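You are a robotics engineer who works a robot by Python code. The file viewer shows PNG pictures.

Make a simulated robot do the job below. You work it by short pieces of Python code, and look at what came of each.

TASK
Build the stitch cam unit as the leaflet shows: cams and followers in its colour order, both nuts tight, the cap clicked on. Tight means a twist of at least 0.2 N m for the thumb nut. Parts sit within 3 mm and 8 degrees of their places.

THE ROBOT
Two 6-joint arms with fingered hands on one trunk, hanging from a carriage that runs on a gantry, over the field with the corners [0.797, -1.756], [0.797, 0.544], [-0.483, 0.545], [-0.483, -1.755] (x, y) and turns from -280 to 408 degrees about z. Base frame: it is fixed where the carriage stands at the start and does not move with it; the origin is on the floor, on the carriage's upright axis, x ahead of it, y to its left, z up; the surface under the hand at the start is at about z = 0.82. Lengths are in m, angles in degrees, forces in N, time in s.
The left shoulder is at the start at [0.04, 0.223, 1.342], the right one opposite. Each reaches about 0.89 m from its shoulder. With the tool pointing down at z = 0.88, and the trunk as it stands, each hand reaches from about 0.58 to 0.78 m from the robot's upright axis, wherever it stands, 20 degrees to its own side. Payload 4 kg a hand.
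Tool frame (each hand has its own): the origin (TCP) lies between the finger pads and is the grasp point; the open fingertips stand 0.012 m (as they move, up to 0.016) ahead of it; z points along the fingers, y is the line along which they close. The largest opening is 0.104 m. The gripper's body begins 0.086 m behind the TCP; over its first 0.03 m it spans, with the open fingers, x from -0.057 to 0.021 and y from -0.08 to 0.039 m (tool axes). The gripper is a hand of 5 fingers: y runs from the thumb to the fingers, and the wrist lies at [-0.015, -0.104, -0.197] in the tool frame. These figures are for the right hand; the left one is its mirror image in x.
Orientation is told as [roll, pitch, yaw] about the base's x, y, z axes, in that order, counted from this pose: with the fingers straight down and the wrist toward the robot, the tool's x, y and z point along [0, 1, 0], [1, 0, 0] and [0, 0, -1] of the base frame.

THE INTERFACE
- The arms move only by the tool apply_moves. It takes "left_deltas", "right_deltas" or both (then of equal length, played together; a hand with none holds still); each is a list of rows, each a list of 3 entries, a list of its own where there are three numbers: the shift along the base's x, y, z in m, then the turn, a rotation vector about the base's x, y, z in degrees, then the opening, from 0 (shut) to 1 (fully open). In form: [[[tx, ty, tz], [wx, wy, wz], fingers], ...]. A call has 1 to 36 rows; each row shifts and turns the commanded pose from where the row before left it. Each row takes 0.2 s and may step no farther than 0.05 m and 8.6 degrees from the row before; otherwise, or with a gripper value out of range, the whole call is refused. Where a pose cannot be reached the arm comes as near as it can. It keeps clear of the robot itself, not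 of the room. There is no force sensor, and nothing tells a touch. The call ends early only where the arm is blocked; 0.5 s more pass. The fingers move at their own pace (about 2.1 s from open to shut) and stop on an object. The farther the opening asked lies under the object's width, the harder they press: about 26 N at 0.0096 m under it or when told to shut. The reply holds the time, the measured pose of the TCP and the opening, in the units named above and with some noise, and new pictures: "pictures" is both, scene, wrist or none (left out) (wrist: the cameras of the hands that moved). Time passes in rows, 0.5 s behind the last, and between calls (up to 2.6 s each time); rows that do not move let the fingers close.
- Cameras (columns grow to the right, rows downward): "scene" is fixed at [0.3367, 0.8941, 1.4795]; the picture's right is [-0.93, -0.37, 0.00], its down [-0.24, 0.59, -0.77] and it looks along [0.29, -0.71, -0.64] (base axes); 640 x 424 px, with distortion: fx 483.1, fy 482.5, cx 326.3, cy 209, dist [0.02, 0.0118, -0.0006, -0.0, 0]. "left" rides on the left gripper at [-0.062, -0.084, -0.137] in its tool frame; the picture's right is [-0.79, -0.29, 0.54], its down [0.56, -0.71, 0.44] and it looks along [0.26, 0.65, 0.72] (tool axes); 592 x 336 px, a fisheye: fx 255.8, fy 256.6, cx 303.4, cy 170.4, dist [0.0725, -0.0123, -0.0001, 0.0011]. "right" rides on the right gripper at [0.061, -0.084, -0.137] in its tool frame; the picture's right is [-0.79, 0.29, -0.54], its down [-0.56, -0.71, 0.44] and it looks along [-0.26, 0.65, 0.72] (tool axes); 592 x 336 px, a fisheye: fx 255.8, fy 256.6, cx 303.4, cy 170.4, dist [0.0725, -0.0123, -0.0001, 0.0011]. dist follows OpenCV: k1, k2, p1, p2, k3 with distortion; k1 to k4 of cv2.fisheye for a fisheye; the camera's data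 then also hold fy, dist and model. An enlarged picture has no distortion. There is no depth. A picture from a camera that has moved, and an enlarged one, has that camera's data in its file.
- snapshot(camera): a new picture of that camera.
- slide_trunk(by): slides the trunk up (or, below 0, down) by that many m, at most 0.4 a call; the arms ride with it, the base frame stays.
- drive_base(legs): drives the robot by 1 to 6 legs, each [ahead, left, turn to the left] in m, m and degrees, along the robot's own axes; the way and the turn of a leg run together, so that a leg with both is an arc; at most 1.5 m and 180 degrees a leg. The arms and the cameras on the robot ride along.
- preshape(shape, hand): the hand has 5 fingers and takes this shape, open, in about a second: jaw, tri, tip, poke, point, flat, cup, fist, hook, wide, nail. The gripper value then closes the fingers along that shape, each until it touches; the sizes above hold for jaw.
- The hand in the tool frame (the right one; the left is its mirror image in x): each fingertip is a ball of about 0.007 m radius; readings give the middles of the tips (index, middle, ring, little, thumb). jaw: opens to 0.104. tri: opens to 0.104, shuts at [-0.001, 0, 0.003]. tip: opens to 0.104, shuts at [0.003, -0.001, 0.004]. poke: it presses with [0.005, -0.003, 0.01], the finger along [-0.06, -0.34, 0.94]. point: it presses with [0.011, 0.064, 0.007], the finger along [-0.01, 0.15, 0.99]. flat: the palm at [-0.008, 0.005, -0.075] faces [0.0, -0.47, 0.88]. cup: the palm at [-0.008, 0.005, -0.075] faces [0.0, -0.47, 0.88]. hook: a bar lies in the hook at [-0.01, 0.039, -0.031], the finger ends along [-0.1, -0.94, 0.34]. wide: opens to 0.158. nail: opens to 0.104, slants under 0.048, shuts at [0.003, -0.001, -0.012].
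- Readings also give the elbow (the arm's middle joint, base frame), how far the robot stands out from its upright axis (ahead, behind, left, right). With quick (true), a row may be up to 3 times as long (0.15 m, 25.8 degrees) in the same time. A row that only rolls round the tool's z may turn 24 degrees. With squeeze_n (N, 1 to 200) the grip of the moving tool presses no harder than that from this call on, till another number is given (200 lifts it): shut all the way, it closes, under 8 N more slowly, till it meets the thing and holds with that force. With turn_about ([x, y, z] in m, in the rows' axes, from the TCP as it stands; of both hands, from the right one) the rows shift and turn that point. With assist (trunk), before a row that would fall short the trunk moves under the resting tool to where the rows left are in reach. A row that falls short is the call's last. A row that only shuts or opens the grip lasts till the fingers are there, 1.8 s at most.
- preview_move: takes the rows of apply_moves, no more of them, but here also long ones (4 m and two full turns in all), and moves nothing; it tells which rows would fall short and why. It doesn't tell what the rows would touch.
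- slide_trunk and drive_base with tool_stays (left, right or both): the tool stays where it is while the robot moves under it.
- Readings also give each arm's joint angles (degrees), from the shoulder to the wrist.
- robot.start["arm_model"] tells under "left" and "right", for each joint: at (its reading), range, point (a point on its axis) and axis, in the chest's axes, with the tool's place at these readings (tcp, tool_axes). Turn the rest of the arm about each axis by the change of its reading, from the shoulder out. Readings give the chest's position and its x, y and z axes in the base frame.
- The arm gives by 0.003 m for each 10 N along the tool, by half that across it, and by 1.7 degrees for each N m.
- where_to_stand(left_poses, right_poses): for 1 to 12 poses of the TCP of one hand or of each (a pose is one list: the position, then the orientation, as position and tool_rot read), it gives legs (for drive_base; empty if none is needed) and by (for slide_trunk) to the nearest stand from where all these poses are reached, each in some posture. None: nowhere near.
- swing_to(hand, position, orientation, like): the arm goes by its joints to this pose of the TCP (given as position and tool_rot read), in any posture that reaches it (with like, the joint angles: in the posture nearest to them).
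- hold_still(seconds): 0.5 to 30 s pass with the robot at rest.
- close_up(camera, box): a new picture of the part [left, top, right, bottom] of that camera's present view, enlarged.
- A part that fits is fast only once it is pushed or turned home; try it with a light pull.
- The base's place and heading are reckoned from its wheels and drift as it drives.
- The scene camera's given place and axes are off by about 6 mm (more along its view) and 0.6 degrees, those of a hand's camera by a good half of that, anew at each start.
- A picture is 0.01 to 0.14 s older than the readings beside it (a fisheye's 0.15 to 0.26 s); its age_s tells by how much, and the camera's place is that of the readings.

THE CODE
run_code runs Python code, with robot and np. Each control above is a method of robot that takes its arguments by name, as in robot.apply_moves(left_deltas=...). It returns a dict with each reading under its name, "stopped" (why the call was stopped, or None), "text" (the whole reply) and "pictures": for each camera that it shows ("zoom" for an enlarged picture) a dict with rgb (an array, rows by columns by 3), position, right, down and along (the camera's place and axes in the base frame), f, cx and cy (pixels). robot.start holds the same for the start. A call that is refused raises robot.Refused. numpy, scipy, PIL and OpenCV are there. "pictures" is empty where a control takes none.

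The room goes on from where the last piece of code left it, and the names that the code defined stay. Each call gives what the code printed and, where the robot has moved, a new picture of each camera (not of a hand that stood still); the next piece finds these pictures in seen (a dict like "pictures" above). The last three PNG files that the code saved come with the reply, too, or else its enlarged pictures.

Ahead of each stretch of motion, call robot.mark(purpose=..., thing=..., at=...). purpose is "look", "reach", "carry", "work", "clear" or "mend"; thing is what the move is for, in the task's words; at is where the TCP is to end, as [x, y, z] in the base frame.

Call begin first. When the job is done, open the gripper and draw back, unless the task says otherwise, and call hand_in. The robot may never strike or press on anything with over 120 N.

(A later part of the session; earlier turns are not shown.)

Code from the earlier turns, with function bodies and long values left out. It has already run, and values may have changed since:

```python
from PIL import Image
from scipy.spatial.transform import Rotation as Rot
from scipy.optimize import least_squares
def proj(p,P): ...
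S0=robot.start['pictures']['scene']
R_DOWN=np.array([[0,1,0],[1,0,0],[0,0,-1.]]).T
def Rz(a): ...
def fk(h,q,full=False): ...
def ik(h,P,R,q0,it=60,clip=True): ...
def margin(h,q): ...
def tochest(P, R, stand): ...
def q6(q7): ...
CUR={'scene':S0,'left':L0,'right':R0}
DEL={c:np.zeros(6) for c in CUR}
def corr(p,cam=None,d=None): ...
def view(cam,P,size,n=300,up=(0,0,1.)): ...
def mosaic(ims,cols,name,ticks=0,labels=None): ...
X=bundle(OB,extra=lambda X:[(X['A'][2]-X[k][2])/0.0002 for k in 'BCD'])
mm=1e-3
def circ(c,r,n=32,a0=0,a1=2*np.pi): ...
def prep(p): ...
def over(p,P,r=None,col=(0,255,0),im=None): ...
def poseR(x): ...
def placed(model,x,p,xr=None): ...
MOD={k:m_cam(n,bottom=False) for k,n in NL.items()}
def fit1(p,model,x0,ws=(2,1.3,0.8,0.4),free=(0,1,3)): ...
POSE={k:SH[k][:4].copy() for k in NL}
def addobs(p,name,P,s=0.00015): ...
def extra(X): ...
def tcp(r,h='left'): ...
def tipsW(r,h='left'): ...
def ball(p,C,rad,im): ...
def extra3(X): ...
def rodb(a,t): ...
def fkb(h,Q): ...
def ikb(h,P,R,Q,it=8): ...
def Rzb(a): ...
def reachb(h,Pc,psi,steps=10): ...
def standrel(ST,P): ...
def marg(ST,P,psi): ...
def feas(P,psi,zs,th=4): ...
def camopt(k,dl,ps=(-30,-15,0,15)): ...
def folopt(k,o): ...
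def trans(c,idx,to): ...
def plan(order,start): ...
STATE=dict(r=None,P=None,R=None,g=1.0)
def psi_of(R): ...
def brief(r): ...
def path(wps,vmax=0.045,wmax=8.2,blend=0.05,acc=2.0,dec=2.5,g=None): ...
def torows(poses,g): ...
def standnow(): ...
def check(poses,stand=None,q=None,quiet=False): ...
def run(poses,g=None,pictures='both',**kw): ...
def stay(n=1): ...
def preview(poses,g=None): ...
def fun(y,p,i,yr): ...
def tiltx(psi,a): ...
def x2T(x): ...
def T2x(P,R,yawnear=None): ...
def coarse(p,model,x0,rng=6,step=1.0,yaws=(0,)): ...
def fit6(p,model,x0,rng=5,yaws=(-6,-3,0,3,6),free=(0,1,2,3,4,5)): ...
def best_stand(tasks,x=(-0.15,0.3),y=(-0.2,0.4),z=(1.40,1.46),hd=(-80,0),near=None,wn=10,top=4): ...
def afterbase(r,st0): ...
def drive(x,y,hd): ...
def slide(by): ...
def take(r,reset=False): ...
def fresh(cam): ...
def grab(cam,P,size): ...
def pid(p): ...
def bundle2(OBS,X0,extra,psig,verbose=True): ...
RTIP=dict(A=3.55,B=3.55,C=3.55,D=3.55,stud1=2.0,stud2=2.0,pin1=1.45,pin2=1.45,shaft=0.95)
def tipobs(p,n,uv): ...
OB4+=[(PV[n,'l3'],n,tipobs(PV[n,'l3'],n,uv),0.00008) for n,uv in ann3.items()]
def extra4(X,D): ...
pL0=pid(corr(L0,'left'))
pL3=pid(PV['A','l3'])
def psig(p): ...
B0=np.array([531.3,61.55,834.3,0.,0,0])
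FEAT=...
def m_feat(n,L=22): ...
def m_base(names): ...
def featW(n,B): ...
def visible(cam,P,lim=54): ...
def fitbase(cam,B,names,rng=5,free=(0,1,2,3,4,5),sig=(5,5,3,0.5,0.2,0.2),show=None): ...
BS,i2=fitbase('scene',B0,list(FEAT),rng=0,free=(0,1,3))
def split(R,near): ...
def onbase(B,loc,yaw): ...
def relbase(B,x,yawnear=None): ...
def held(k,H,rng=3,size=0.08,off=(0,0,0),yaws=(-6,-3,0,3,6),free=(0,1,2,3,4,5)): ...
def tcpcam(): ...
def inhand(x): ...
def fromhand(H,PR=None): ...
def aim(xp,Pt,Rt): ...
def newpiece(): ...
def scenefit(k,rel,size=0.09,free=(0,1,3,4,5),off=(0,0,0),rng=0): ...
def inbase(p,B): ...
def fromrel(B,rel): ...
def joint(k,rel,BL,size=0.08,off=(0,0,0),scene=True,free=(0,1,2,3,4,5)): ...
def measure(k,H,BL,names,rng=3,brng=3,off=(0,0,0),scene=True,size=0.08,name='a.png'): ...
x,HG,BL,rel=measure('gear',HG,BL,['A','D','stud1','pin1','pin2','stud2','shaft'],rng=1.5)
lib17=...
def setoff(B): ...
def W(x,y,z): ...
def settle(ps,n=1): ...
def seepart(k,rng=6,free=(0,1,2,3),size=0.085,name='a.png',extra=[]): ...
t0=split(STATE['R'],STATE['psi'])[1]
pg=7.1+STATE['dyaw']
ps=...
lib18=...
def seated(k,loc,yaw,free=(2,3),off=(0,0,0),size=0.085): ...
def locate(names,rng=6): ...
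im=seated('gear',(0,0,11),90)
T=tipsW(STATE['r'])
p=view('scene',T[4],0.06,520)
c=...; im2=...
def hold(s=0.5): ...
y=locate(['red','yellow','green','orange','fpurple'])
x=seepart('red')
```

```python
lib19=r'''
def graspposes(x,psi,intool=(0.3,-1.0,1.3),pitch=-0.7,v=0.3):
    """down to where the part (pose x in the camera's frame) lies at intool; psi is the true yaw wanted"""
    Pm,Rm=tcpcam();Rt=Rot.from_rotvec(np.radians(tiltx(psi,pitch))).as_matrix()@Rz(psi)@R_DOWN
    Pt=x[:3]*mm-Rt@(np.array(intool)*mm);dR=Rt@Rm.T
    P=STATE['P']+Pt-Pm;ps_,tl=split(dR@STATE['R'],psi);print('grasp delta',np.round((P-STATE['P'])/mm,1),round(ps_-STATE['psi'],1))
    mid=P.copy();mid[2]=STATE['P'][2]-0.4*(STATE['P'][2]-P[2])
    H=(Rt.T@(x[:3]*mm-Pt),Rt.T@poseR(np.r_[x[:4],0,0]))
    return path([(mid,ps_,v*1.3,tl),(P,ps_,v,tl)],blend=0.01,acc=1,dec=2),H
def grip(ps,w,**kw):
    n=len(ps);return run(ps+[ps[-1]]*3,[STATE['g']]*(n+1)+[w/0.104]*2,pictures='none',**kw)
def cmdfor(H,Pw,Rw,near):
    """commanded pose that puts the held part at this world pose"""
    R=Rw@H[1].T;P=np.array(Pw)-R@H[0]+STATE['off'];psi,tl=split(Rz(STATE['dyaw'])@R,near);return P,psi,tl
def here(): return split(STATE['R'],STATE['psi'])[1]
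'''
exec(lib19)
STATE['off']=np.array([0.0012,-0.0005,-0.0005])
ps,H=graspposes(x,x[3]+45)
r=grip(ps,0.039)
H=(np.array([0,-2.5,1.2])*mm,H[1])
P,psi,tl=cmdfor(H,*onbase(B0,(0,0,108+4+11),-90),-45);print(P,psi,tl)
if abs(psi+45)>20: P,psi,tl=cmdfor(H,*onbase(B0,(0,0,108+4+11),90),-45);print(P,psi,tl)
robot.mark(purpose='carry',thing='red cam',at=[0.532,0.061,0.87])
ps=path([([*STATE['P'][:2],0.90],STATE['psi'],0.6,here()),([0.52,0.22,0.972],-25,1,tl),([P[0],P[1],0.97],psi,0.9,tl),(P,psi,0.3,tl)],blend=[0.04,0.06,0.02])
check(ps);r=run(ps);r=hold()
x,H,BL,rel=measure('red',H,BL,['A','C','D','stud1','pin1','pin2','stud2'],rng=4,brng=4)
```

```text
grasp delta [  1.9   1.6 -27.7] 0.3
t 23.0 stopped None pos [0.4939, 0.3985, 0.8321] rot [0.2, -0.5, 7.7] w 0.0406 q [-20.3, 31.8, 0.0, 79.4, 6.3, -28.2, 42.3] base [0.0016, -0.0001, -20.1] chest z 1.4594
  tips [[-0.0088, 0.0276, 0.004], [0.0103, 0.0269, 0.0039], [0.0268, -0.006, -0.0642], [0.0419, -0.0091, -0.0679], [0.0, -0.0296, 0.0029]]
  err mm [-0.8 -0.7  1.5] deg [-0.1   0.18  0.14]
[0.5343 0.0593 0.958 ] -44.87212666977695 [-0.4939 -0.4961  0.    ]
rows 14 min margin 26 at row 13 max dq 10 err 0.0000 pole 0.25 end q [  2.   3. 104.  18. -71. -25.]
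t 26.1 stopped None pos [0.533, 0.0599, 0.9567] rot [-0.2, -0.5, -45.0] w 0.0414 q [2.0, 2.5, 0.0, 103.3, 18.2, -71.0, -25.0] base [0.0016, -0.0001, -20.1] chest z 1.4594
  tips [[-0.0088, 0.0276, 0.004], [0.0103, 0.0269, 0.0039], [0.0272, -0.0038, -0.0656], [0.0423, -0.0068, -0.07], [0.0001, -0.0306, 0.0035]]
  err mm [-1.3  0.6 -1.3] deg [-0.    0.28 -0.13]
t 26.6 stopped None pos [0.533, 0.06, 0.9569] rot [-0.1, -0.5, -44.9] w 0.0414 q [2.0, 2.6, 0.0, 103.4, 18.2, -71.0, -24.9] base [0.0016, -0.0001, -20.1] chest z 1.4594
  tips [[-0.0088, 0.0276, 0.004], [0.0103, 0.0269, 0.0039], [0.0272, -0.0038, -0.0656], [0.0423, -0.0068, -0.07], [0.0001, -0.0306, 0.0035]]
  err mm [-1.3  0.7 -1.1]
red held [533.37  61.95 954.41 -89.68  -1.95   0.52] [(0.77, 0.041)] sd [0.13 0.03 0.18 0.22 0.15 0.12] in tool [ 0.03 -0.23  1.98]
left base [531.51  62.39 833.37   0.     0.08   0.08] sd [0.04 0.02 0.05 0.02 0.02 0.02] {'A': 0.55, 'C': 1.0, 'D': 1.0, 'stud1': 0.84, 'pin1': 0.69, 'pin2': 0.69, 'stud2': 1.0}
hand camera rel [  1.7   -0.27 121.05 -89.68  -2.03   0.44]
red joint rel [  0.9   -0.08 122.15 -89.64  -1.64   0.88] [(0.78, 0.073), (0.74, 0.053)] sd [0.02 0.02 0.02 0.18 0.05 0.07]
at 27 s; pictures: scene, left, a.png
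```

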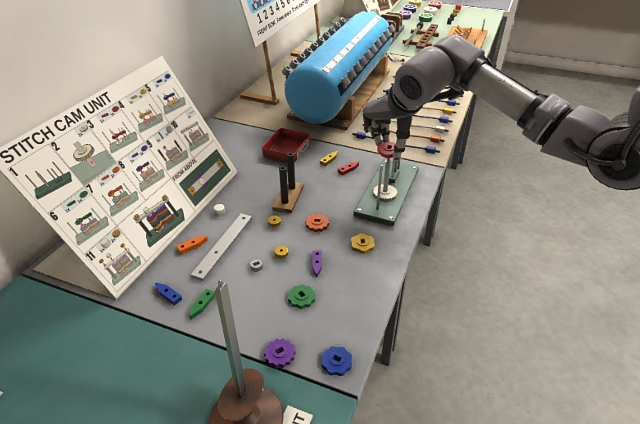

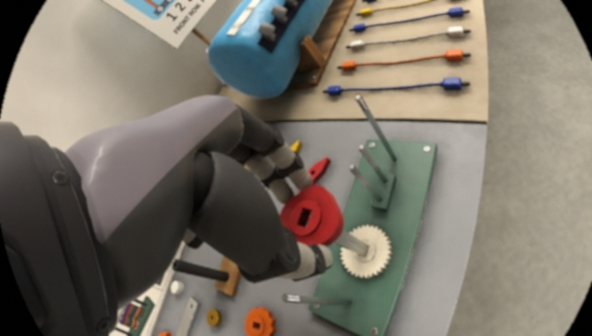

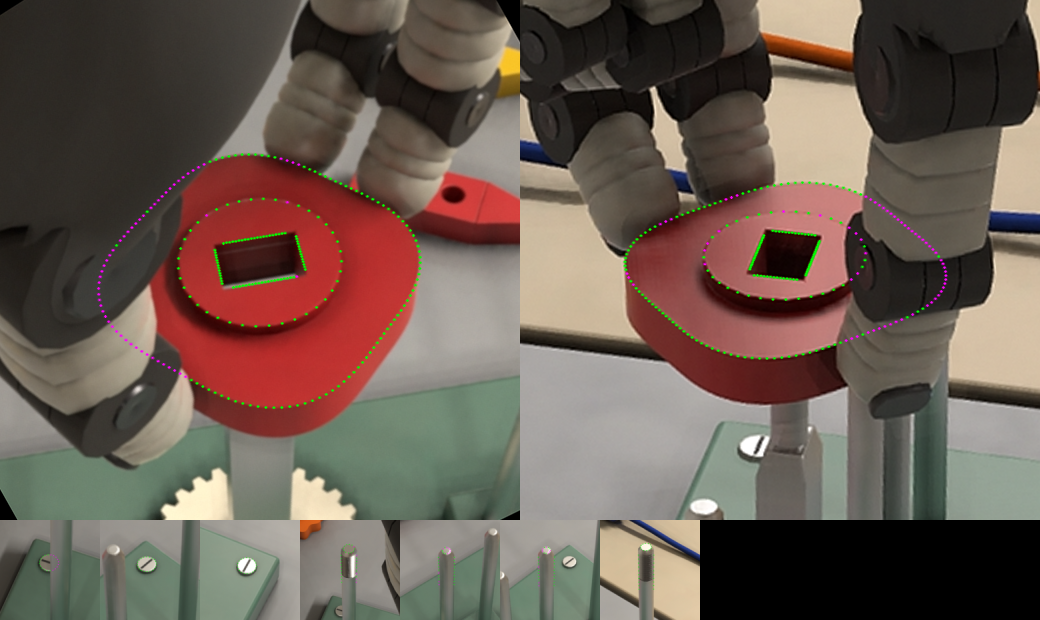

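```python
ims=[];lab=[];NEW2=[]
for n in ('C','D','stud1','pin1','pin2','stud2'):
    p=view('left',featW(n,BL),0.024,240);uv=proj(p,featW(n,BL))
    xx,info,rr,sd=fit1(p,m_feat(n,12) if 0 else (lambda o:circ((0,0,0),RTIP[n]*mm,24)),np.r_[featW(n,BL)/mm,0],ws=(0.7,0.5,0.3),free=(0,1))
    print(n,np.round(xx[:3]-featW(n,BL)/mm,2),info);ims.append(over(p,circ(xx[:3]*mm,RTIP[n]*mm,24)[0]));NEW2.append((p,n,proj(p,xx[:3]*mm),0.00008))
mosaic(ims,6,'a.png')
pL4=pid(NEW2[0][0])
def psig(p):
    if p==pL0: return np.r_[[0.0002]*3,[0.0012]*3]
    if p in (pL3,pL4): return np.r_[0.004,0.004,0.0012,0.0015,0.0015,0.006]
    if p[0]=='left': return np.r_[0.001,0.001,0.003,[0.0015]*3]
    return np.r_[[0.0009]*3,[0.0015]*3]
DEL0={c:v.copy() for c,v in DEL.items()}
X3=bundle2(OB4+NEW2,X,extra4,psig)
for k in FEAT: print(k,np.round((X3[k]-X3['shaft'])*1e3+[0,0,108.05],2),FEAT[k],np.round((X3[k]-X[k])*1e3,2))
DEL.update(DEL0)
```

```text
C [ 0.04 -0.03  0.  ] [(1.0, 0.034)]
D [-0.07  0.03  0.  ] [(1.0, 0.055)]
stud1 [-0.    0.02  0.  ] [(1.0, 0.03)]
pin1 [-0.35 -0.12  0.  ] [(0.88, 0.052)]
pin2 [-0.24 -0.09  0.  ] [(0.88, 0.033)]
stud2 [ 0.02 -0.    0.  ] [(1.0, 0.011)]
scene [ -3.2  -0.3 -10.1] [ 0.4   0.2  -0.18] sd [1.5 0.5 0.8] [0.04 0.12 0.1 ]
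left [ 1.6  4.1 -2.4] [-0.23  0.12  0.04] sd [0.5 0.5 0.6] [0.1  0.09 0.12]
right [-2.4 -2.6  0.1] [ 0.23 -0.02 -0.14] sd [1.4 1.5 1.9] [0.14 0.13 0.14]
   left [0.4084 0.3201 1.0016] [-0.4  0.3  2.9] [-0.    0.02 -0.03]
   left [0.4299 0.078  1.0933] [-0.4 -0.3  1. ] [-0.08 -0.03 -0.02]
   left [0.4919 0.1672 1.084 ] [-0.2 -1.7  1. ] [ 0.02  0.03 -0.19]
   left [0.5082 0.3629 1.3507] [ 0.   0.  -0.1] [0.04 0.03 0.03]
   right [ 0.4021 -0.3253  1.2236] [ 0.1  0.2 -0. ] [-0.   -0.01  0.01]
rms mm 0.12588448708796077 worst [('scene', 't4', np.float64(0.52)), ('left', 'C', np.float64(0.47)), ('left', 't4', np.float64(0.41)), ('right', 'sp2', np.float64(0.3))]
A [35.19 73.    1.11] (35.19, 73.03, 1.05) [0.03 0.04 0.12]
B [-34.81  73.08   1.08] (-34.82, 73.07, 1.05) [0.03 0.06 0.13]
C [  35.1  -127.01    1.14] (35.12, -127.0, 1.05) [0.01 0.05 0.12]
D [ -34.89 -126.91    1.08] (-34.87, -126.93, 1.05) [0.   0.06 0.11]
stud1 [  0.07  56.24 112.43] (0.03, 56.2, 112.37) [0.03 0.08 0.14]
shaft [  0.     0.   108.05] (0, 0, 108.05) [0.02 0.05 0.08]
pin1 [ -0.1  -55.7   88.31] (-0.03, -55.6, 88.4) [-0.   -0.08 -0.02]
pin2 [ -0.01 -77.83  83.19] (0, -77.72, 83.25) [-0.   -0.03  0.01]
stud2 [  -0.   -109.57  112.42] (0, -109.62, 112.37) [0.03 0.09 0.12]
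at 27 s; pictures: a.png
```

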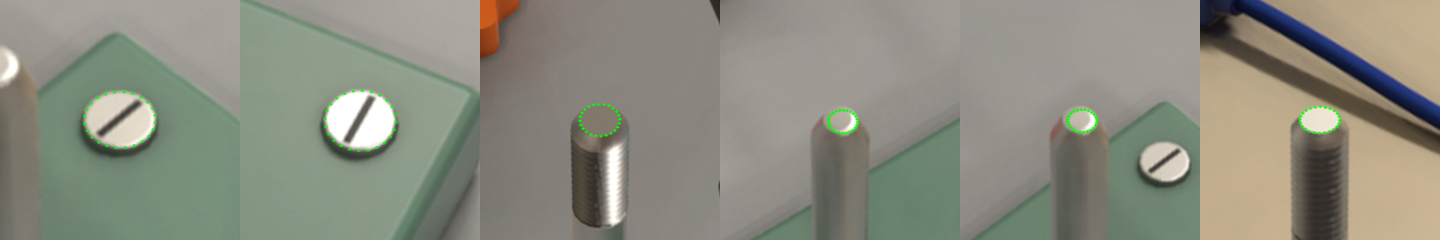

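```python
lib20=r'''
def insert(x,BL,loc,yaw,zfree,slow=(3,40),v=0.16,bias=(0,0)):
    """line up within the first zfree mm, go slowly to slow[1] mm of travel, then on to loc"""
    P,psi,tl=aim(x,*onbase(BL,np.array(loc)+[*bias,0],yaw));z0=STATE['P'][2];print('insert delta',np.round((P-STATE['P'])/mm,1),round(psi-STATE['psi'],2),np.round(tl-here(),2))
    w=[([P[0],P[1],z0-zfree*mm],psi,0.08,tl)]
    if z0-P[2]>(slow[1]+6)*mm: w+=[([P[0],P[1],z0-slow[1]*mm],psi,v,tl),(P,psi,0.35,tl)]
    else: w+=[(P,psi,v,tl)]
    return path(w,blend=0.002,acc=0,dec=2)
'''
exec(lib20)
setoff(BL)
ps=insert(x,BL,(0,0,35),-90,2.5,slow=(3,32),v=0.18,bias=(-0.2,0))
r=run(ps);r=hold()
x,H,BL,rel=measure('red',H,BL,['A','D','stud1','pin1','pin2','stud2'],rng=1.5)
```

```text
offset cmd-world [ 1.1 -1.8  0.7] 0.1
insert delta [ -1.2   0.2 -87.1] -0.37 [ 1.63 -0.88  0.  ]
t 28.9 stopped None pos [0.533, 0.0606, 0.8716] rot [1.7, 0.1, -45.0] w 0.0414 q [2.1, 1.1, 0.0, 87.9, 17.5, -56.4, -30.6] base [0.0016, -0.0001, -20.1] chest z 1.4594
  tips [[-0.0089, 0.0272, 0.0048], [0.0103, 0.0269, 0.0039], [0.0272, -0.0038, -0.0656], [0.0423, -0.0068, -0.07], [0.0001, -0.0306, 0.0035]]
  err mm [-0.   1.1  0.7] deg [0.13 0.24 0.25]
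t 29.4 stopped None pos [0.533, 0.0605, 0.8716] rot [1.7, 0.1, -45.0] w 0.0414 q [2.1, 1.1, 0.0, 87.9, 17.4, -56.4, -30.6] base [0.0016, -0.0001, -20.1] chest z 1.4594
  tips [[-0.0089, 0.0272, 0.0048], [0.0103, 0.0269, 0.0039], [0.0272, -0.0038, -0.0656], [0.0423, -0.0068, -0.07], [0.0001, -0.0306, 0.0035]]
  err mm [-0.   1.   0.7]
red held [532.66  62.18 868.67 -90.06  -0.6   -0.42] [(0.58, 0.036)] sd [0.15 0.04 0.21 0.28 0.2  0.18] in tool [ 0.04 -0.49  2.05]
left base [531.95  61.99 833.68   0.12   0.05  -0.06] sd [0.05 0.03 0.05 0.02 0.02 0.03] {'A': 0.55, 'D': 1.0, 'stud1': 0.97, 'pin1': 0.94, 'pin2': 0.81, 'stud2': 0.94}
hand camera rel [  0.75   0.22  34.98 -90.18  -0.65  -0.36]
red joint rel [  0.06   0.39  35.99 -89.64  -0.17  -0.09] [(0.57, 0.073), (0.47, 0.068)] sd [0.02 0.02 0.03 0.2  0.06 0.09]
at 29 s; pictures: scene, left, a.png
```

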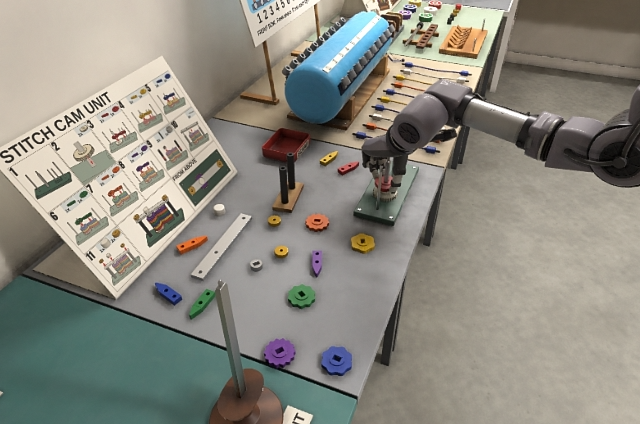

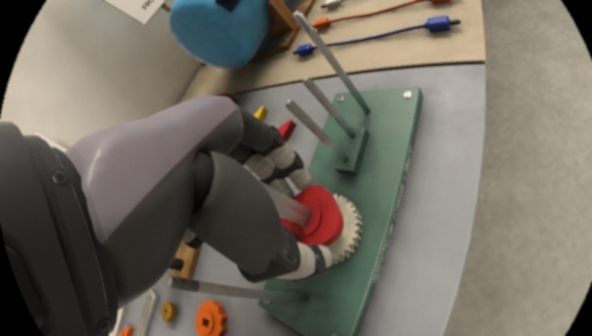

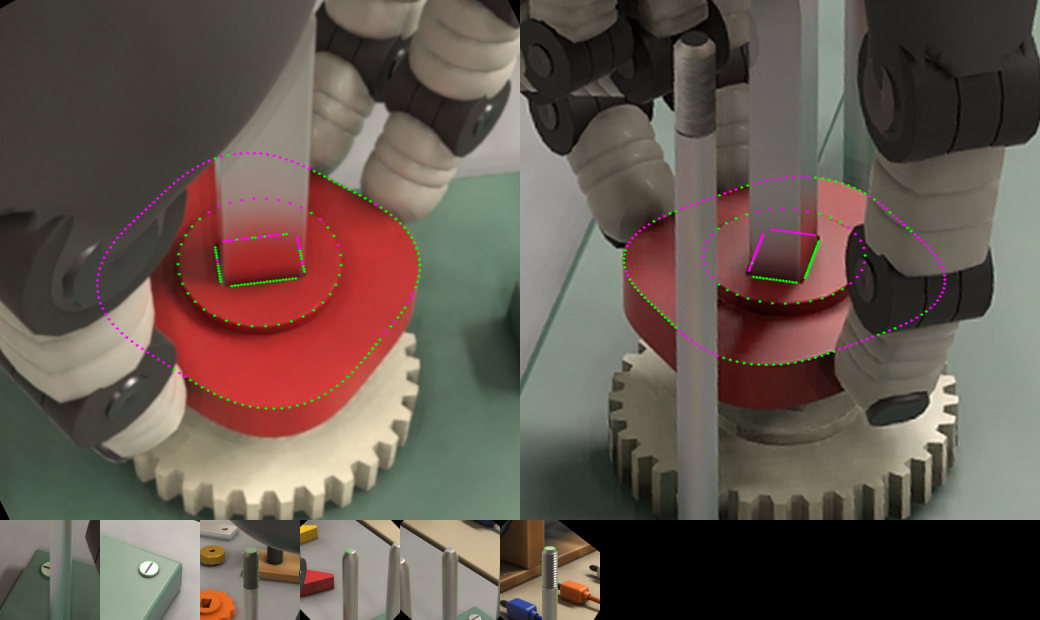

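```python
Pm,Rm=tcpcam();cp=corr(CUR['left'],'left')['position']
p=view('scene',cp+[0.03,0,-0.01],0.22,800);im=p['rgb'].copy()
for rad in (0.001,0.02,0.03): im=ball(p,cp,rad,im)
im=over(p,np.array([Pm+Rm@[a,b,c] for a in (-0.021,0.057) for b in np.linspace(-0.08,0.039,20) for c in (-0.086,-0.116)]),col=(255,255,0),im=im)
Image.fromarray(im).save('a.png')
```

```text
at 29 s; pictures: a.png
```

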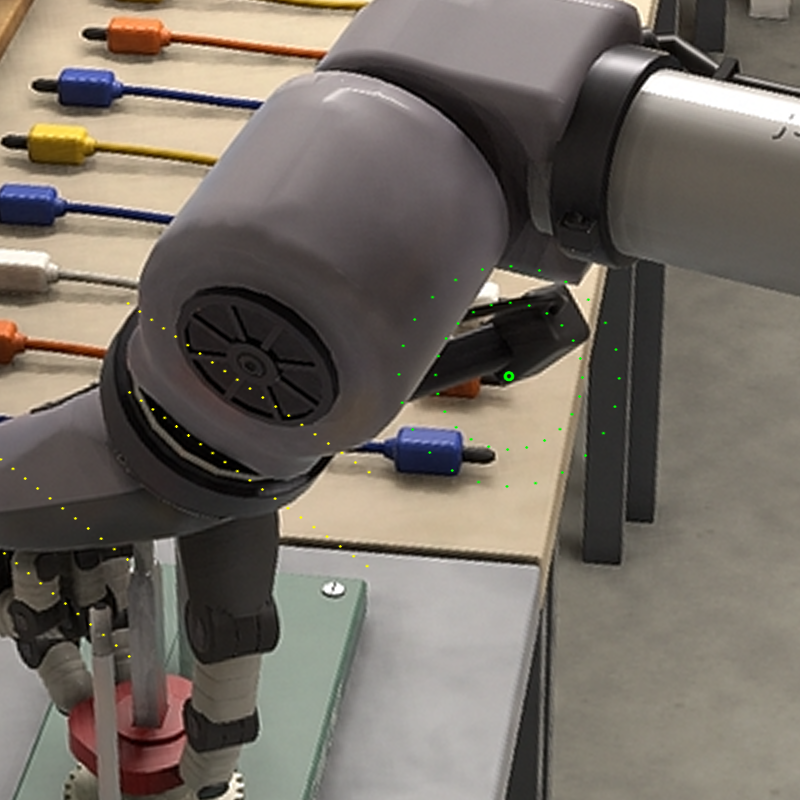

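```python
lib21=r'''
def vline(x,y,z0,z1,r,n=12): return np.c_[np.full(n,x),np.full(n,y),np.linspace(z0,z1,n),np.full(n,r)]
OBST={n:vline(*featW(n,B0)[:2],0.84,featW(n,B0)[2]-0.003,0.005 if n=='shaft' else 0.003,24) for n in ('stud1','shaft','pin1','pin2','stud2')}
OBST['sp1']=vline(*X['sp1'][:2],0.83,0.912,0.008);OBST['sp2']=vline(*X['sp2'][:2],0.83,0.912,0.008)
OBST['pole']=np.vstack([vline(0.57,0.62,0.82,1.1,0.012,30),[[0.57,0.62,0.83,0.055],[0.57,0.62,0.86,0.035]]])
OBST['leaflet']=np.array([[0.886+0.155*t+0.01,y,0.82+0.26*t,0.008] for t in np.linspace(0,1,24) for y in np.linspace(0.1,0.52,32)])
OBST['airship']=np.array([[0.775,y,0.92,0.085] for y in np.linspace(-0.2,-0.6,20)])
OBST['tray']=np.array([[x,y,0.835,0.012] for x in np.linspace(0.785,0.865,6) for y in np.linspace(-0.09,0.01,7)])
OBST['poster']=np.array([[0.95,y,z,0.02] for y in np.linspace(-0.65,-0.15,14) for z in np.linspace(0.85,1.45,16)])
def caps(a,b,r0,r1=None,n=6): return np.c_[np.linspace(a,b,n),np.linspace(r0,r0 if r1 is None else r1,n)]
def handmodel(w,shape='jaw'):
    h=w/2+0.0075
    M={'barrel':caps((0.015,-0.104,-0.197),(0.015,-0.06,-0.138),0.043),'cam':caps((-0.066,-0.092,-0.146),(-0.02,-0.08,-0.15),0.018,0.012),
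       'palm':np.vstack([caps((x,-0.05,-0.12),(x,0.022,-0.084),0.016) for x in (-0.006,0.01,0.026,0.042)]),
       'thumb':np.vstack([caps((0,-0.048,-0.095),(0,-0.03-h*0.55,-0.05),0.016,0.013),caps((0,-0.03-h*0.55,-0.05),(0,-h,0.003),0.012,0.0078)])}
    F=[]
    for i,(x0,x1,z) in enumerate(((-0.011,-0.008,0.004),(0.01,0.01,0.004),(0.03,0.027,0),(0.05,0.046,-0.013))):
        if shape=='tri' and i>1: F+=[caps((x0,0.035,-0.075),(x0,0.03,-0.045),0.01),caps((x0,0.03,-0.045),(x1,-0.005,-0.056),0.009)]
        else: F+=[caps((x0,0.035,-0.075),(x0,0.022+h*0.7,-0.035+z),0.01),caps((x0,0.022+h*0.7,-0.035+z),(x1,h,z),0.009,0.007)]
    M['fingers']=np.vstack(F);return M
def clear(poses,w,shape='jaw',stand=None,q=None,skip=(),look=None,top=4):
    st=standnow() if stand is None else np.array(stand);q=q6(STATE['r']['left_joint angles']) if q is None else q
    HM=handmodel(w,shape);best={};mgs=[];dq=0;worst=0
    for i,(p,R,_) in enumerate(poses):
        q2,e=ik('left',*tochest(p,R,st),q,it=30,clip=False);dq=max(dq,np.abs(q2-q).max() if i else 0);q=q2;mgs.append(margin('left',q));worst=max(worst,e)
        pts=fk('left',q,True)[2]@Rz(st[3]).T+st[:3]
        S={k:np.c_[v[:,:3]@R.T+p-STATE['off'],v[:,3]] for k,v in HM.items()};S['arm']=np.vstack([caps(pts[1],pts[2],0.06,0.07,10),caps(pts[2],pts[4],0.06,0.045,12)])
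        for a,A in S.items():
            for b,Bq in OBST.items():
                if b in skip: continue
                d=(np.linalg.norm(A[:,None,:3]-Bq[None,:,:3],axis=2)-A[:,3:4]-Bq[None,:,3]).min()
                if d<best.get((a,b),(9,))[0]: best[a,b]=(d,i)
    s='rows %d margin %.0f@%d dq %.0f err %.4f q %s | '%(len(poses),min(mgs),np.argmin(mgs),dq,worst,np.round(q))+', '.join('%s-%s %.0f@%d'%(*k,v[0]/mm,v[1]) for k,v in sorted(best.items(),key=lambda t:t[1][0])[:top])
    if look is not None:
        o=np.array(S0['position']);d=o-look;d/=np.linalg.norm(d)
        s+=' | sight '+', '.join('%s %.0f'%(a,1e3*(np.linalg.norm(np.cross(S[a][:,:3]-look,d),axis=1)-S[a][:,3]).min()) for a in ('arm','barrel','cam'))
    print(s);return q
def posesat(P,psi): return [(np.array(P,float),Rz(psi)@R_DOWN,psi)]
def qat(st,P,psi): return reachb('left',standrel(np.array(st,float),P),np.array([psi-st[3]]))[0][0]
'''
exec(lib21)
SHAFT=(0.5313,0.0615);FOL=(0.5313,-0.0051)
for st in ((0.05,0.14,1.46,-70),(0.05,0.05,1.46,-60),(0.09,0.06,1.46,-60),(0.12,0.1,1.46,-65),(0.13,0.14,1.46,-70)):
    print(st)
    for P,psi,w in (([*FOL,0.945],-180,0.018),([*FOL,0.876],-180,0.018),([.649,-.01,0.8325],-30,0.034),([.706,-.031,0.8325],-16,0.034),([.529,.221,0.8325],25,0.066),([*SHAFT,0.958],0,0.045),([*SHAFT,0.958],-30,0.045)):
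        clear(posesat(P,psi),w,stand=st,q=qat(st,P,psi),look=np.array(P),top=2)
```

```text
(0.05, 0.14, 1.46, -70)
rows 1 margin 17@0 dq 0 err 0.0000 q [  -8.   43.   99.   79.  -98. -102.] | fingers-stud2 12@0, fingers-pin1 17@0 | sight arm 23, barrel 99, cam 127
rows 1 margin 17@0 dq 0 err 0.0000 q [  -3.   33.   85.   68.  -98. -113.] | palm-stud2 6@0, thumb-pin1 7@0 | sight arm 45, barrel 97, cam 123
rows 1 margin 48@0 dq 0 err 0.0000 q [-17.  25.  81.  -7. -39.  58.] | cam-stud2 24@0, barrel-shaft 32@0 | sight arm 80, barrel 43, cam 106
rows 1 margin 48@0 dq 0 err 0.0000 q [ -5.  25.  69.  -9. -44.  67.] | fingers-tray 24@0, cam-stud2 57@0 | sight arm 99, barrel 53, cam 118
rows 1 margin 20@0 dq 0 err 0.0000 q [-46.  18.  98. -25. -65. 120.] | cam-stud1 47@0, barrel-stud1 70@0 | sight arm 127, barrel 71, cam 139
rows 1 margin 23@0 dq 0 err 0.0000 q [-35.  17. 121. -23. -79.  84.] | fingers-shaft 21@0, thumb-shaft 22@0 | sight arm 76, barrel 73, cam 140
rows 1 margin 19@0 dq 0 err 0.0000 q [-47.  31. 123. -16. -57.  73.] | fingers-shaft 20@0, thumb-shaft 22@0 | sight arm 12, barrel 52, cam 116
(0.05, 0.05, 1.46, -60)
rows 1 margin 10@0 dq 0 err 0.0000 q [  -7.   39.  101.   74. -105. -108.] | fingers-stud2 12@0, fingers-pin1 17@0 | sight arm 20, barrel 99, cam 127
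rows 1 margin 11@0 dq 0 err 0.0000 q [  -3.   30.   87.   62. -104. -119.] | palm-stud2 6@0, thumb-pin1 7@0 | sight arm 62, barrel 97, cam 123
rows 1 margin 48@0 dq 0 err 0.0000 q [-18.  25.  83.  -2. -36.  45.] | cam-stud2 24@0, barrel-shaft 32@0 | sight arm 82, barrel 43, cam 106
rows 1 margin 47@0 dq 0 err 0.0000 q [ -6.  24.  72.  -7. -41.  56.] | fingers-tray 24@0, cam-stud2 57@0 | sight arm 99, barrel 53, cam 118
rows 1 margin 18@0 dq 0 err 0.0000 q [-48.  23.  96. -25. -57. 118.] | cam-stud1 47@0, barrel-stud1 70@0 | sight arm 135, barrel 71, cam 139
rows 1 margin 21@0 dq 0 err 0.0000 q [-40.  20. 123. -22. -72.  80.] | fingers-shaft 21@0, thumb-shaft 22@0 | sight arm 115, barrel 73, cam 140
rows 1 margin 14@0 dq 0 err 0.0000 q [-52.  37. 123. -15. -48.  72.] | fingers-shaft 20@0, thumb-shaft 22@0 | sight arm 57, barrel 52, cam 116
(0.09, 0.06, 1.46, -60)
rows 1 margin 9@0 dq 0 err 0.0000 q [ -10.   35.  108.   71. -106. -103.] | fingers-stud2 12@0, fingers-pin1 17@0 | sight arm -1, barrel 99, cam 127
rows 1 margin 11@0 dq 0 err 0.0000 q [  -7.   26.   94.   59. -104. -115.] | palm-stud2 6@0, thumb-pin1 7@0 | sight arm 40, barrel 97, cam 123
rows 1 margin 43@0 dq 0 err 0.0000 q [-20.  20.  88.  -8. -38.  47.] | cam-stud2 24@0, barrel-shaft 32@0 | sight arm 82, barrel 43, cam 106
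rows 1 margin 43@0 dq 0 err 0.0000 q [ -9.  20.  77. -12. -44.  59.] | fingers-tray 24@0, cam-stud2 57@0 | sight arm 99, barrel 53, cam 118
rows 1 margin 17@0 dq 0 err 0.0000 q [-49.  16.  98. -31. -57. 116.] | cam-stud1 47@0, barrel-stud1 70@0 | sight arm 135, barrel 71, cam 139
rows 1 margin 19@0 dq 0 err 0.0000 q [-40.   8. 125. -29. -70.  73.] | fingers-shaft 21@0, thumb-shaft 22@0 | sight arm 124, barrel 73, cam 140
rows 1 margin 16@0 dq 0 err 0.0000 q [-50.  23. 126. -17. -51.  59.] | fingers-shaft 20@0, thumb-shaft 22@0 | sight arm 78, barrel 52, cam 116
(0.12, 0.1, 1.46, -65)
rows 1 margin 13@0 dq 0 err 0.0000 q [ -13.   34.  112.   70. -102.  -97.] | fingers-stud2 12@0, fingers-pin1 17@0 | sight arm -2, barrel 99, cam 127
rows 1 margin 14@0 dq 0 err 0.0000 q [ -10.   26.   98.   60. -101. -109.] | palm-stud2 6@0, thumb-pin1 7@0 | sight arm 19, barrel 97, cam 123
rows 1 margin 40@0 dq 0 err 0.0000 q [-22.  17.  90. -15. -40.  55.] | cam-stud2 24@0, barrel-shaft 32@0 | sight arm 78, barrel 43, cam 106
rows 1 margin 41@0 dq 0 err 0.0000 q [-12.  18.  81. -17. -47.  66.] | fingers-tray 24@0, cam-stud2 57@0 | sight arm 96, barrel 53, cam 118
rows 1 margin 16@0 dq 0 err 0.0000 q [-50.   9. 100. -36. -60. 118.] | cam-stud1 47@0, barrel-stud1 70@0 | sight arm 135, barrel 71, cam 139
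rows 1 margin 19@0 dq 0 err 0.0000 q [-40.  -2. 125. -36. -71.  72.] | fingers-shaft 21@0, thumb-shaft 22@0 | sight arm 123, barrel 73, cam 140
rows 1 margin 16@0 dq 0 err 0.0000 q [-49.  11. 128. -23. -53.  54.] | fingers-shaft 20@0, thumb-shaft 22@0 | sight arm 79, barrel 52, cam 116
(0.13, 0.14, 1.46, -70)
rows 1 margin 17@0 dq 0 err 0.0000 q [-14.  36. 112.  72. -98. -93.] | fingers-stud2 12@0, fingers-pin1 17@0 | sight arm 16, barrel 99, cam 127
rows 1 margin 18@0 dq 0 err 0.0000 q [ -10.   27.   98.   62.  -97. -105.] | palm-stud2 6@0, thumb-pin1 7@0 | sight arm 17, barrel 97, cam 123
rows 1 margin 39@0 dq 0 err 0.0000 q [-23.  16.  90. -18. -43.  61.] | cam-stud2 24@0, barrel-shaft 32@0 | sight arm 61, barrel 43, cam 106
rows 1 margin 41@0 dq 0 err 0.0000 q [-13.  18.  81. -18. -50.  71.] | fingers-tray 24@0, cam-stud2 57@0 | sight arm 80, barrel 53, cam 118
rows 1 margin 17@0 dq 0 err 0.0000 q [-49.   5. 101. -37. -64. 119.] | cam-stud1 47@0, barrel-stud1 70@0 | sight arm 130, barrel 71, cam 139
rows 1 margin 18@0 dq 0 err 0.0000 q [-38.  -5. 124. -39. -73.  74.] | fingers-shaft 21@0, thumb-shaft 22@0 | sight arm 114, barrel 73, cam 140
rows 1 margin 16@0 dq 0 err 0.0000 q [-46.   6. 128. -26. -56.  55.] | fingers-shaft 20@0, thumb-shaft 22@0 | sight arm 69, barrel 52, cam 116
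at 29 s; pictures: none, as the robot has not moved
```

```python
setoff(BL)
robot.mark(purpose='clear',thing='red cam',at=[0.533,0.06,0.97])
r=robot.preshape(shape='jaw',hand='left');take(r);STATE['g']=1.0;brief(r)
c=POSE['fred'][:3]*mm;pg=POSE['fred'][3]+90
ps=path([([*STATE['P'][:2],0.975],STATE['psi'],0.8,here()),(W(c[0],c[1],0.975),pg,1,tiltx(pg,-0.7)),(W(c[0],c[1],0.87),pg,0.7,tiltx(pg,-0.7))],blend=[0.015,0.04])
clear(ps[:5],0.104);clear(ps,0.04)
n0=next(i for i,p in enumerate(ps) if p[0][2]>0.955)
robot.mark(purpose='reach',thing='red follower',at=[c[0],c[1],0.833])
r=run(ps,[0.75]*n0+[0.036/0.104]*(len(ps)-n0))
mosaic([seated('red',(0,0,22),90)],1,'a.png')
```

```text
offset cmd-world [ 0.7 -1.9 -0.4] -0.25
t 30.3 stopped None pos [0.533, 0.0605, 0.8716] rot [1.7, 0.1, -45.0] w 0.0977 q [2.1, 1.1, 0.0, 87.9, 17.4, -56.4, -30.6] base [0.0016, -0.0001, -20.1] chest z 1.4594
  tips [[-0.0108, 0.0565, 0.0044], [0.0095, 0.0557, 0.0047], [0.0297, 0.0531, 0.0014], [0.0516, 0.0437, -0.0139], [0.0, -0.058, 0.0022]]
rows 5 margin 21@4 dq 8 err 0.0000 q [ 10.  -2.  96.   9. -70. -20.] | palm-shaft 13@0, fingers-pin1 19@0, thumb-shaft 21@4, fingers-shaft 25@0
rows 11 margin 18@6 dq 11 err 0.0000 q [ 25.  -4.  53.   3. -41. -11.] | palm-shaft 13@0, thumb-shaft 14@2, fingers-pin1 15@0, fingers-shaft 17@2
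t 32.9 stopped None pos [0.6499, -0.0104, 0.8693] rot [-0.3, -0.4, -29.5] w 0.0353 q [25.8, -4.3, 0.0, 52.6, 2.9, -41.4, -10.5] base [0.0016, -0.0001, -20.1] chest z 1.4594
  tips [[-0.008, 0.0247, 0.0037], [0.0096, 0.0258, 0.0042], [0.0276, 0.0264, 0.0016], [0.049, 0.0262, -0.0115], [-0.001, -0.0264, 0.0027]]
  err mm [ 0.3  1.4 -0.3] deg [-0.11  0.41  0.24]
red seated [ 0.    0.   22.13 90.32  0.    0.  ] [(0.51, 0.124)]
at 33 s; pictures: scene, left, a.png
```

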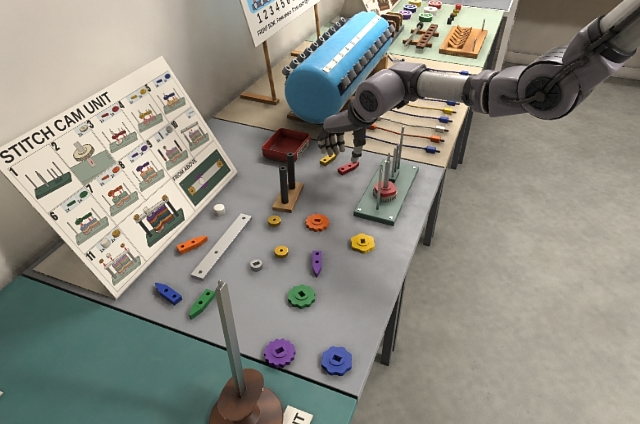

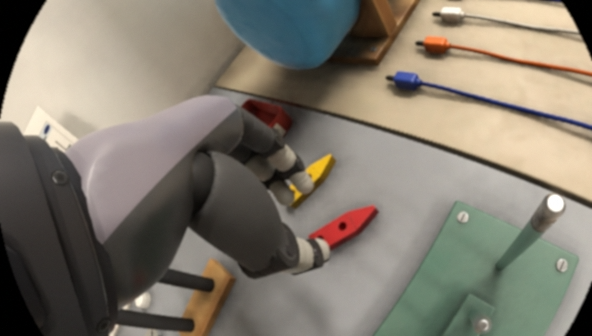

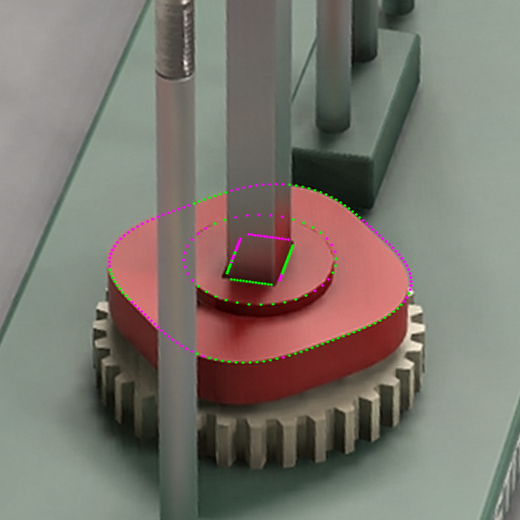

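```python
lib22=r'''
def drive_stay(x,y,hd):
    st0=standnow();d=Rz(-st0[3])@np.array([x-st0[0],y-st0[1],0]);th=np.radians(hd-st0[3]);P0,R0=tcp(STATE['r'])
    if abs(th)>1e-3:
        a,b=np.sin(th)/th,(1-np.cos(th))/th;d[:2]=np.linalg.solve([[a,-b],[b,a]],d[:2])
    r=robot.drive_base(legs=[[float(d[0]),float(d[1]),float(hd-st0[3])]],tool_stays='left');take(r);brief(r)
    P1,R1=tcp(r);print('tool moved mm',np.round((P1-P0)/mm,1),np.round(np.degrees(Rot.from_matrix(R1@R0.T).as_rotvec()),2));print(r['text'].split('clock')[0])
    return r
'''
exec(lib22)
r=drive_stay(0.03,0.14,-70)
r=hold()
x=seepart('fred',rng=8)
```

```text
t 40.5 stopped None pos [0.648, -0.0118, 0.8707] rot [-0.3, -0.7, -29.9] w 0.0353 q [-18.6, 30.4, 0.0, 87.0, -2.7, -42.6, 58.3] base [0.0287, 0.1396, -69.8] chest z 1.46
  tips [[-0.008, 0.0247, 0.0037], [0.0096, 0.0258, 0.0042], [0.0276, 0.0264, 0.0016], [0.049, 0.0262, -0.0115], [-0.001, -0.0264, 0.0027]]
tool moved mm [-1.9 -1.4  1.4] [-0.15 -0.26 -0.4 ]

t 41.0 stopped None pos [0.6478, -0.0119, 0.8705] rot [-0.3, -0.7, -29.9] w 0.0353 q [-18.6, 30.4, 0.0, 87.0, -2.7, -42.6, 58.3] base [0.0287, 0.1396, -69.8] chest z 1.46
  tips [[-0.008, 0.0247, 0.0037], [0.0096, 0.0258, 0.0042], [0.0276, 0.0264, 0.0016], [0.049, 0.0262, -0.0115], [-0.001, -0.0264, 0.0027]]
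  err mm [-1.8 -0.1  0.9]
fred [ 648.6    -8.9   828.87 -119.55    0.      0.  ] vs plan [ 2.1   1.32 -0.27  0.19] [(0.73, 0.067)] sd [0.16 0.03 0.26 0.06] in tool [ 2.42  0.74 39.1 ]
at 41 s; pictures: scene, right, a.png
```

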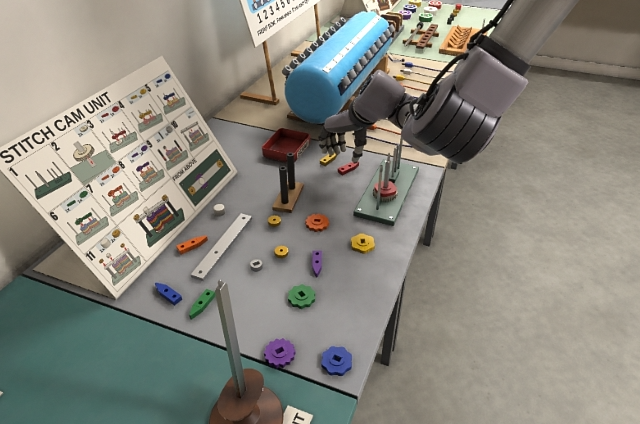

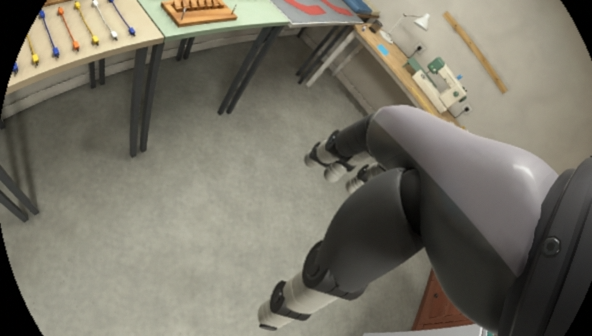

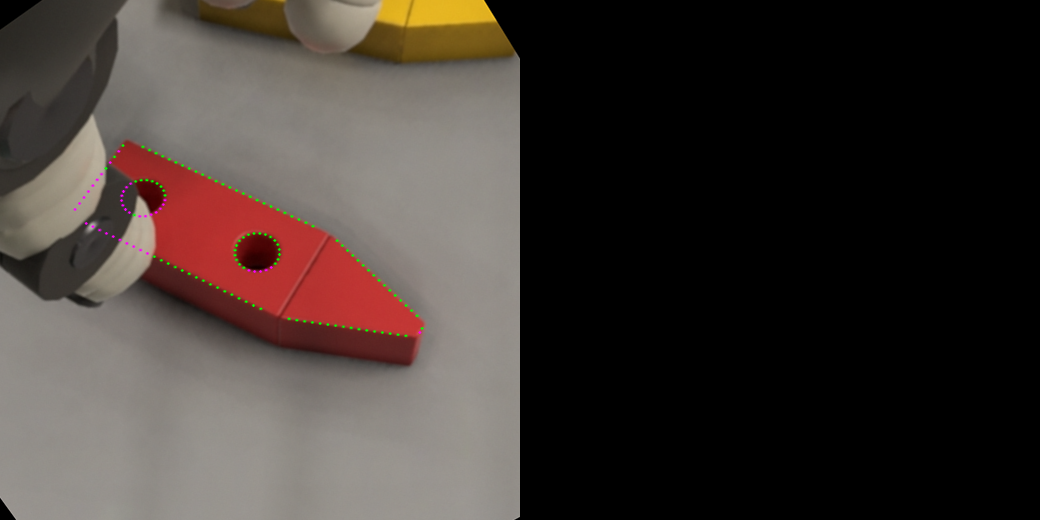

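```python
lib23=r'''
def setoff_part(k,x):
    P,R=tcpcam();Pw=P-(x[:3]-POSE[k][:3])*mm;STATE['off']=STATE['P']-Pw
    STATE['dyaw']=STATE['psi']-(split(R,STATE['psi'])[0]-(x[3]-POSE[k][3]));print('offset',np.round(STATE['off']/mm,1),round(STATE['dyaw'],2))
def baseguess():
    P,R=tcpcam();B=B0.copy();B[:3]+=(STATE['off']+P-STATE['P'])/mm;B[3]=split(R,STATE['psi'])[0]-STATE['psi']+STATE['dyaw'];return B
'''
exec(lib23)
setoff_part('fred',x)
ps,H=graspposes(x,x[3]+90,intool=(1.5,-0.8,1.6))
clear(ps,0.036)
r=grip(ps,0.013)
H=(np.array([1.5,-1.0,1.8])*mm,H[1])
P,psi,tl=cmdfor(H,*onbase(B0,(0,-66.7,88.4+4+11),90),-180);print(P,psi,tl)
ps=path([([*STATE['P'][:2],0.87],STATE['psi'],0.4,here()),([0.63,-0.01,0.965],-90,1,tiltx(-90,-0.7)),([P[0],P[1],0.972],psi,1,tl),(P,psi,0.3,tl)],blend=[0.02,0.05,0.006])
clear(ps,0.016,look=P)
robot.mark(purpose='carry',thing='red follower',at=[0.531,-0.005,0.877])
r=run(ps);r=hold()
x,H,BL,rel=measure('fred',H,baseguess(),list(FEAT),rng=4,brng=5,off=(0.01,0,0))
```

```text
offset [ 2.8 -0.6 -0.7] 0.39
grasp delta [  2.   -0.4 -37.5] 0.4
rows 5 margin 49@0 dq 3 err 0.0000 q [-14.  26.  77.  -6. -37.  57.] | cam-stud2 20@4, barrel-shaft 32@4, cam-pin2 42@4, cam-pin1 44@4
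t 43.7 stopped None pos [0.6492, -0.0123, 0.833] rot [0.0, -0.8, -29.5] w 0.014 q [-14.5, 26.5, 0.0, 77.2, -6.3, -36.7, 57.5] base [0.0287, 0.1396, -69.8] chest z 1.46
  tips [[-0.007, 0.0124, 0.0039], [0.0096, 0.0135, 0.0037], [0.0275, 0.0099, 0.0009], [0.0449, 0.0092, -0.0118], [-0.0001, -0.0148, 0.0031]]
  err mm [-2.5 -0.1  0.9] deg [-0.29  0.14 -0.15]
[ 0.5331 -0.0042  0.9388] -179.60653970901777 [-0.0048  0.7     0.    ]
rows 25 margin 16@24 dq 15 err 0.0000 q [  -4.   43.   92.   79.  -99. -106.] | fingers-stud2 8@24, fingers-pin1 13@24, thumb-pin1 13@24, fingers-pin2 17@24 | sight arm 29, barrel 100, cam 127
t 49.2 stopped None pos [0.5308, -0.0041, 0.9385] rot [-0.3, -0.9, -179.8] w 0.0139 q [-4.3, 42.9, 0.0, 92.7, 79.0, -99.3, -105.7] base [0.0287, 0.1396, -69.8] chest z 1.46
  tips [[-0.0072, 0.0138, 0.0044], [0.0103, 0.0143, 0.0034], [0.0275, 0.0099, 0.0009], [0.0449, 0.0092, -0.0118], [0.0001, -0.0161, 0.0026]]
  err mm [-2.3  0.1 -0.3] deg [ 0.3  0.2 -0.2]
t 49.7 stopped None pos [0.5306, -0.004, 0.9382] rot [-0.3, -0.9, -179.8] w 0.0139 q [-4.3, 42.8, 0.0, 92.7, 78.9, -99.3, -105.7] base [0.0287, 0.1396, -69.8] chest z 1.46
  tips [[-0.0072, 0.0138, 0.0044], [0.0103, 0.0143, 0.0034], [0.0275, 0.0099, 0.0009], [0.0449, 0.0092, -0.0118], [0.0001, -0.0161, 0.0026]]
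  err mm [-2.5  0.2 -0.6]
fred held [533.82  -5.2  937.45  89.53   0.3   -1.74] [(0.66, 0.042)] sd [0.3  0.2  0.47 0.4  0.54 0.46] in tool [ 0.87 -1.55  0.46]
left base [532.8   61.11 833.37   0.04  -0.04   0.02] sd [0.03 0.02 0.06 0.02 0.02 0.03] {'A': 1.0, 'B': 0.65, 'C': 1.0, 'D': 0.2, 'stud1': 0.88, 'shaft': 0.97, 'pin1': 0.19, 'pin2': 0.22, 'stud2': 0.0}
hand camera rel [  0.94 -66.39 104.04  89.48   0.35  -1.76]
fred joint rel [  0.33 -66.82 103.08  89.82   0.02   0.66] [(0.61, 0.093), (0.76, 0.074)] sd [0.02 0.03 0.02 0.05 0.06 0.28]
at 50 s; pictures: scene, left, a.png
```

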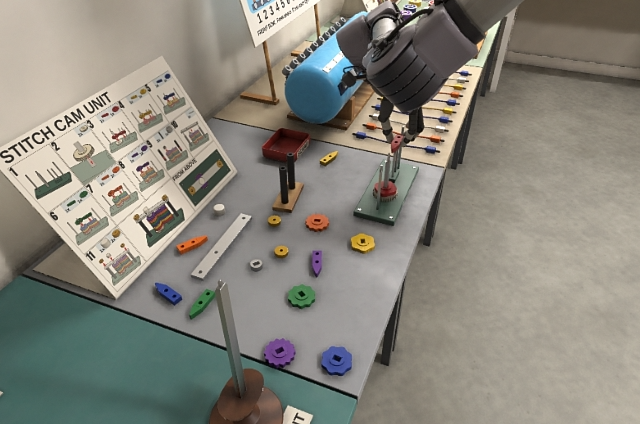

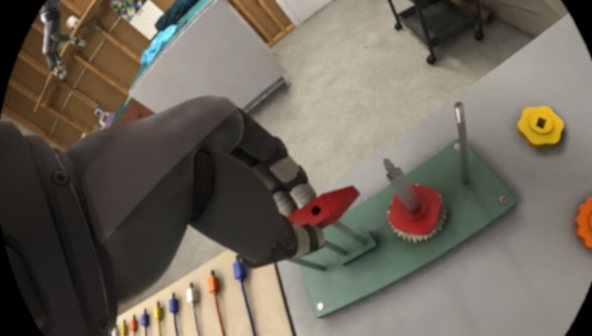

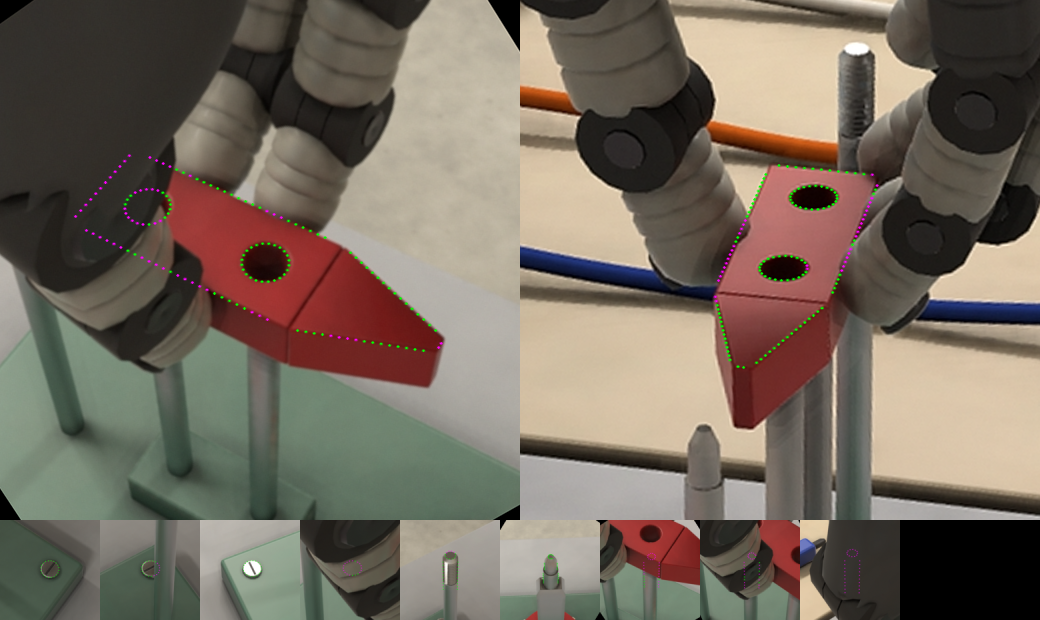

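```python
setoff(BL)
ps=insert(x,BL,(0,-66.72,40),90,2.0,slow=(3,22),v=0.14)
clear(ps,0.016)
r=run(ps);r=hold()
x,H,BL,rel=measure('fred',H,BL,['A','B','C','stud1','shaft'],rng=1.5,off=(0.01,0,0))
```

```text
offset cmd-world [ 2.4 -0.2 -0. ] 0.16
insert delta [ -0.4   0.  -63.1] 0.18 [-0.02 -0.66  0.  ]
rows 8 margin 16@3 dq 3 err 0.0000 q [   0.   34.   80.   68.  -98. -116.] | palm-stud2 6@7, fingers-stud2 6@5, fingers-pin2 7@6, fingers-pin1 7@2
t 51.6 stopped None pos [0.5312, -0.0043, 0.8745] rot [-0.2, 0.1, -179.8] w 0.014 q [0.0, 34.2, 0.0, 79.8, 67.8, -98.2, -115.6] base [0.0287, 0.1396, -69.8] chest z 1.46
  tips [[-0.0073, 0.0133, 0.0038], [0.0103, 0.0143, 0.0034], [0.0275, 0.0099, 0.0009], [0.0449, 0.0092, -0.0118], [0.0001, -0.0161, 0.0026]]
  err mm [-1.5 -0.1 -1.2] deg [ 0.23 -0.14 -0.37]
t 52.1 stopped None pos [0.5313, -0.0043, 0.8747] rot [-0.2, 0.1, -179.8] w 0.014 q [0.0, 34.2, 0.0, 79.9, 67.8, -98.2, -115.5] base [0.0287, 0.1396, -69.8] chest z 1.46
  tips [[-0.0073, 0.0133, 0.0038], [0.0103, 0.0143, 0.0034], [0.0275, 0.0099, 0.0009], [0.0449, 0.0092, -0.0118], [0.0001, -0.0161, 0.0026]]
  err mm [-1.4 -0.1 -1. ]
fred held [530.93  -7.5  870.17  91.99  -3.04   0.72] [(0.53, 0.055)] sd [0.35 0.22 0.56 0.61 0.92 0.58] in tool [2.29 0.43 3.78]
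left base [531.82  60.95 833.3   -0.01  -0.08   0.03] sd [0.03 0.02 0.06 0.02 0.02 0.05] {'A': 1.0, 'B': 0.65, 'C': 1.0, 'stud1': 0.94, 'shaft': 0.88}
hand camera rel [ -0.91 -68.5   36.76  92.    -2.96   0.69]
fred joint rel [ -0.88 -68.53  36.96  92.8   -4.3    0.34] [(0.54, 0.056), (0.26, 0.189)] sd [0.03 0.05 0.05 0.11 0.14 0.28]
at 52 s; pictures: scene, left, a.png
```

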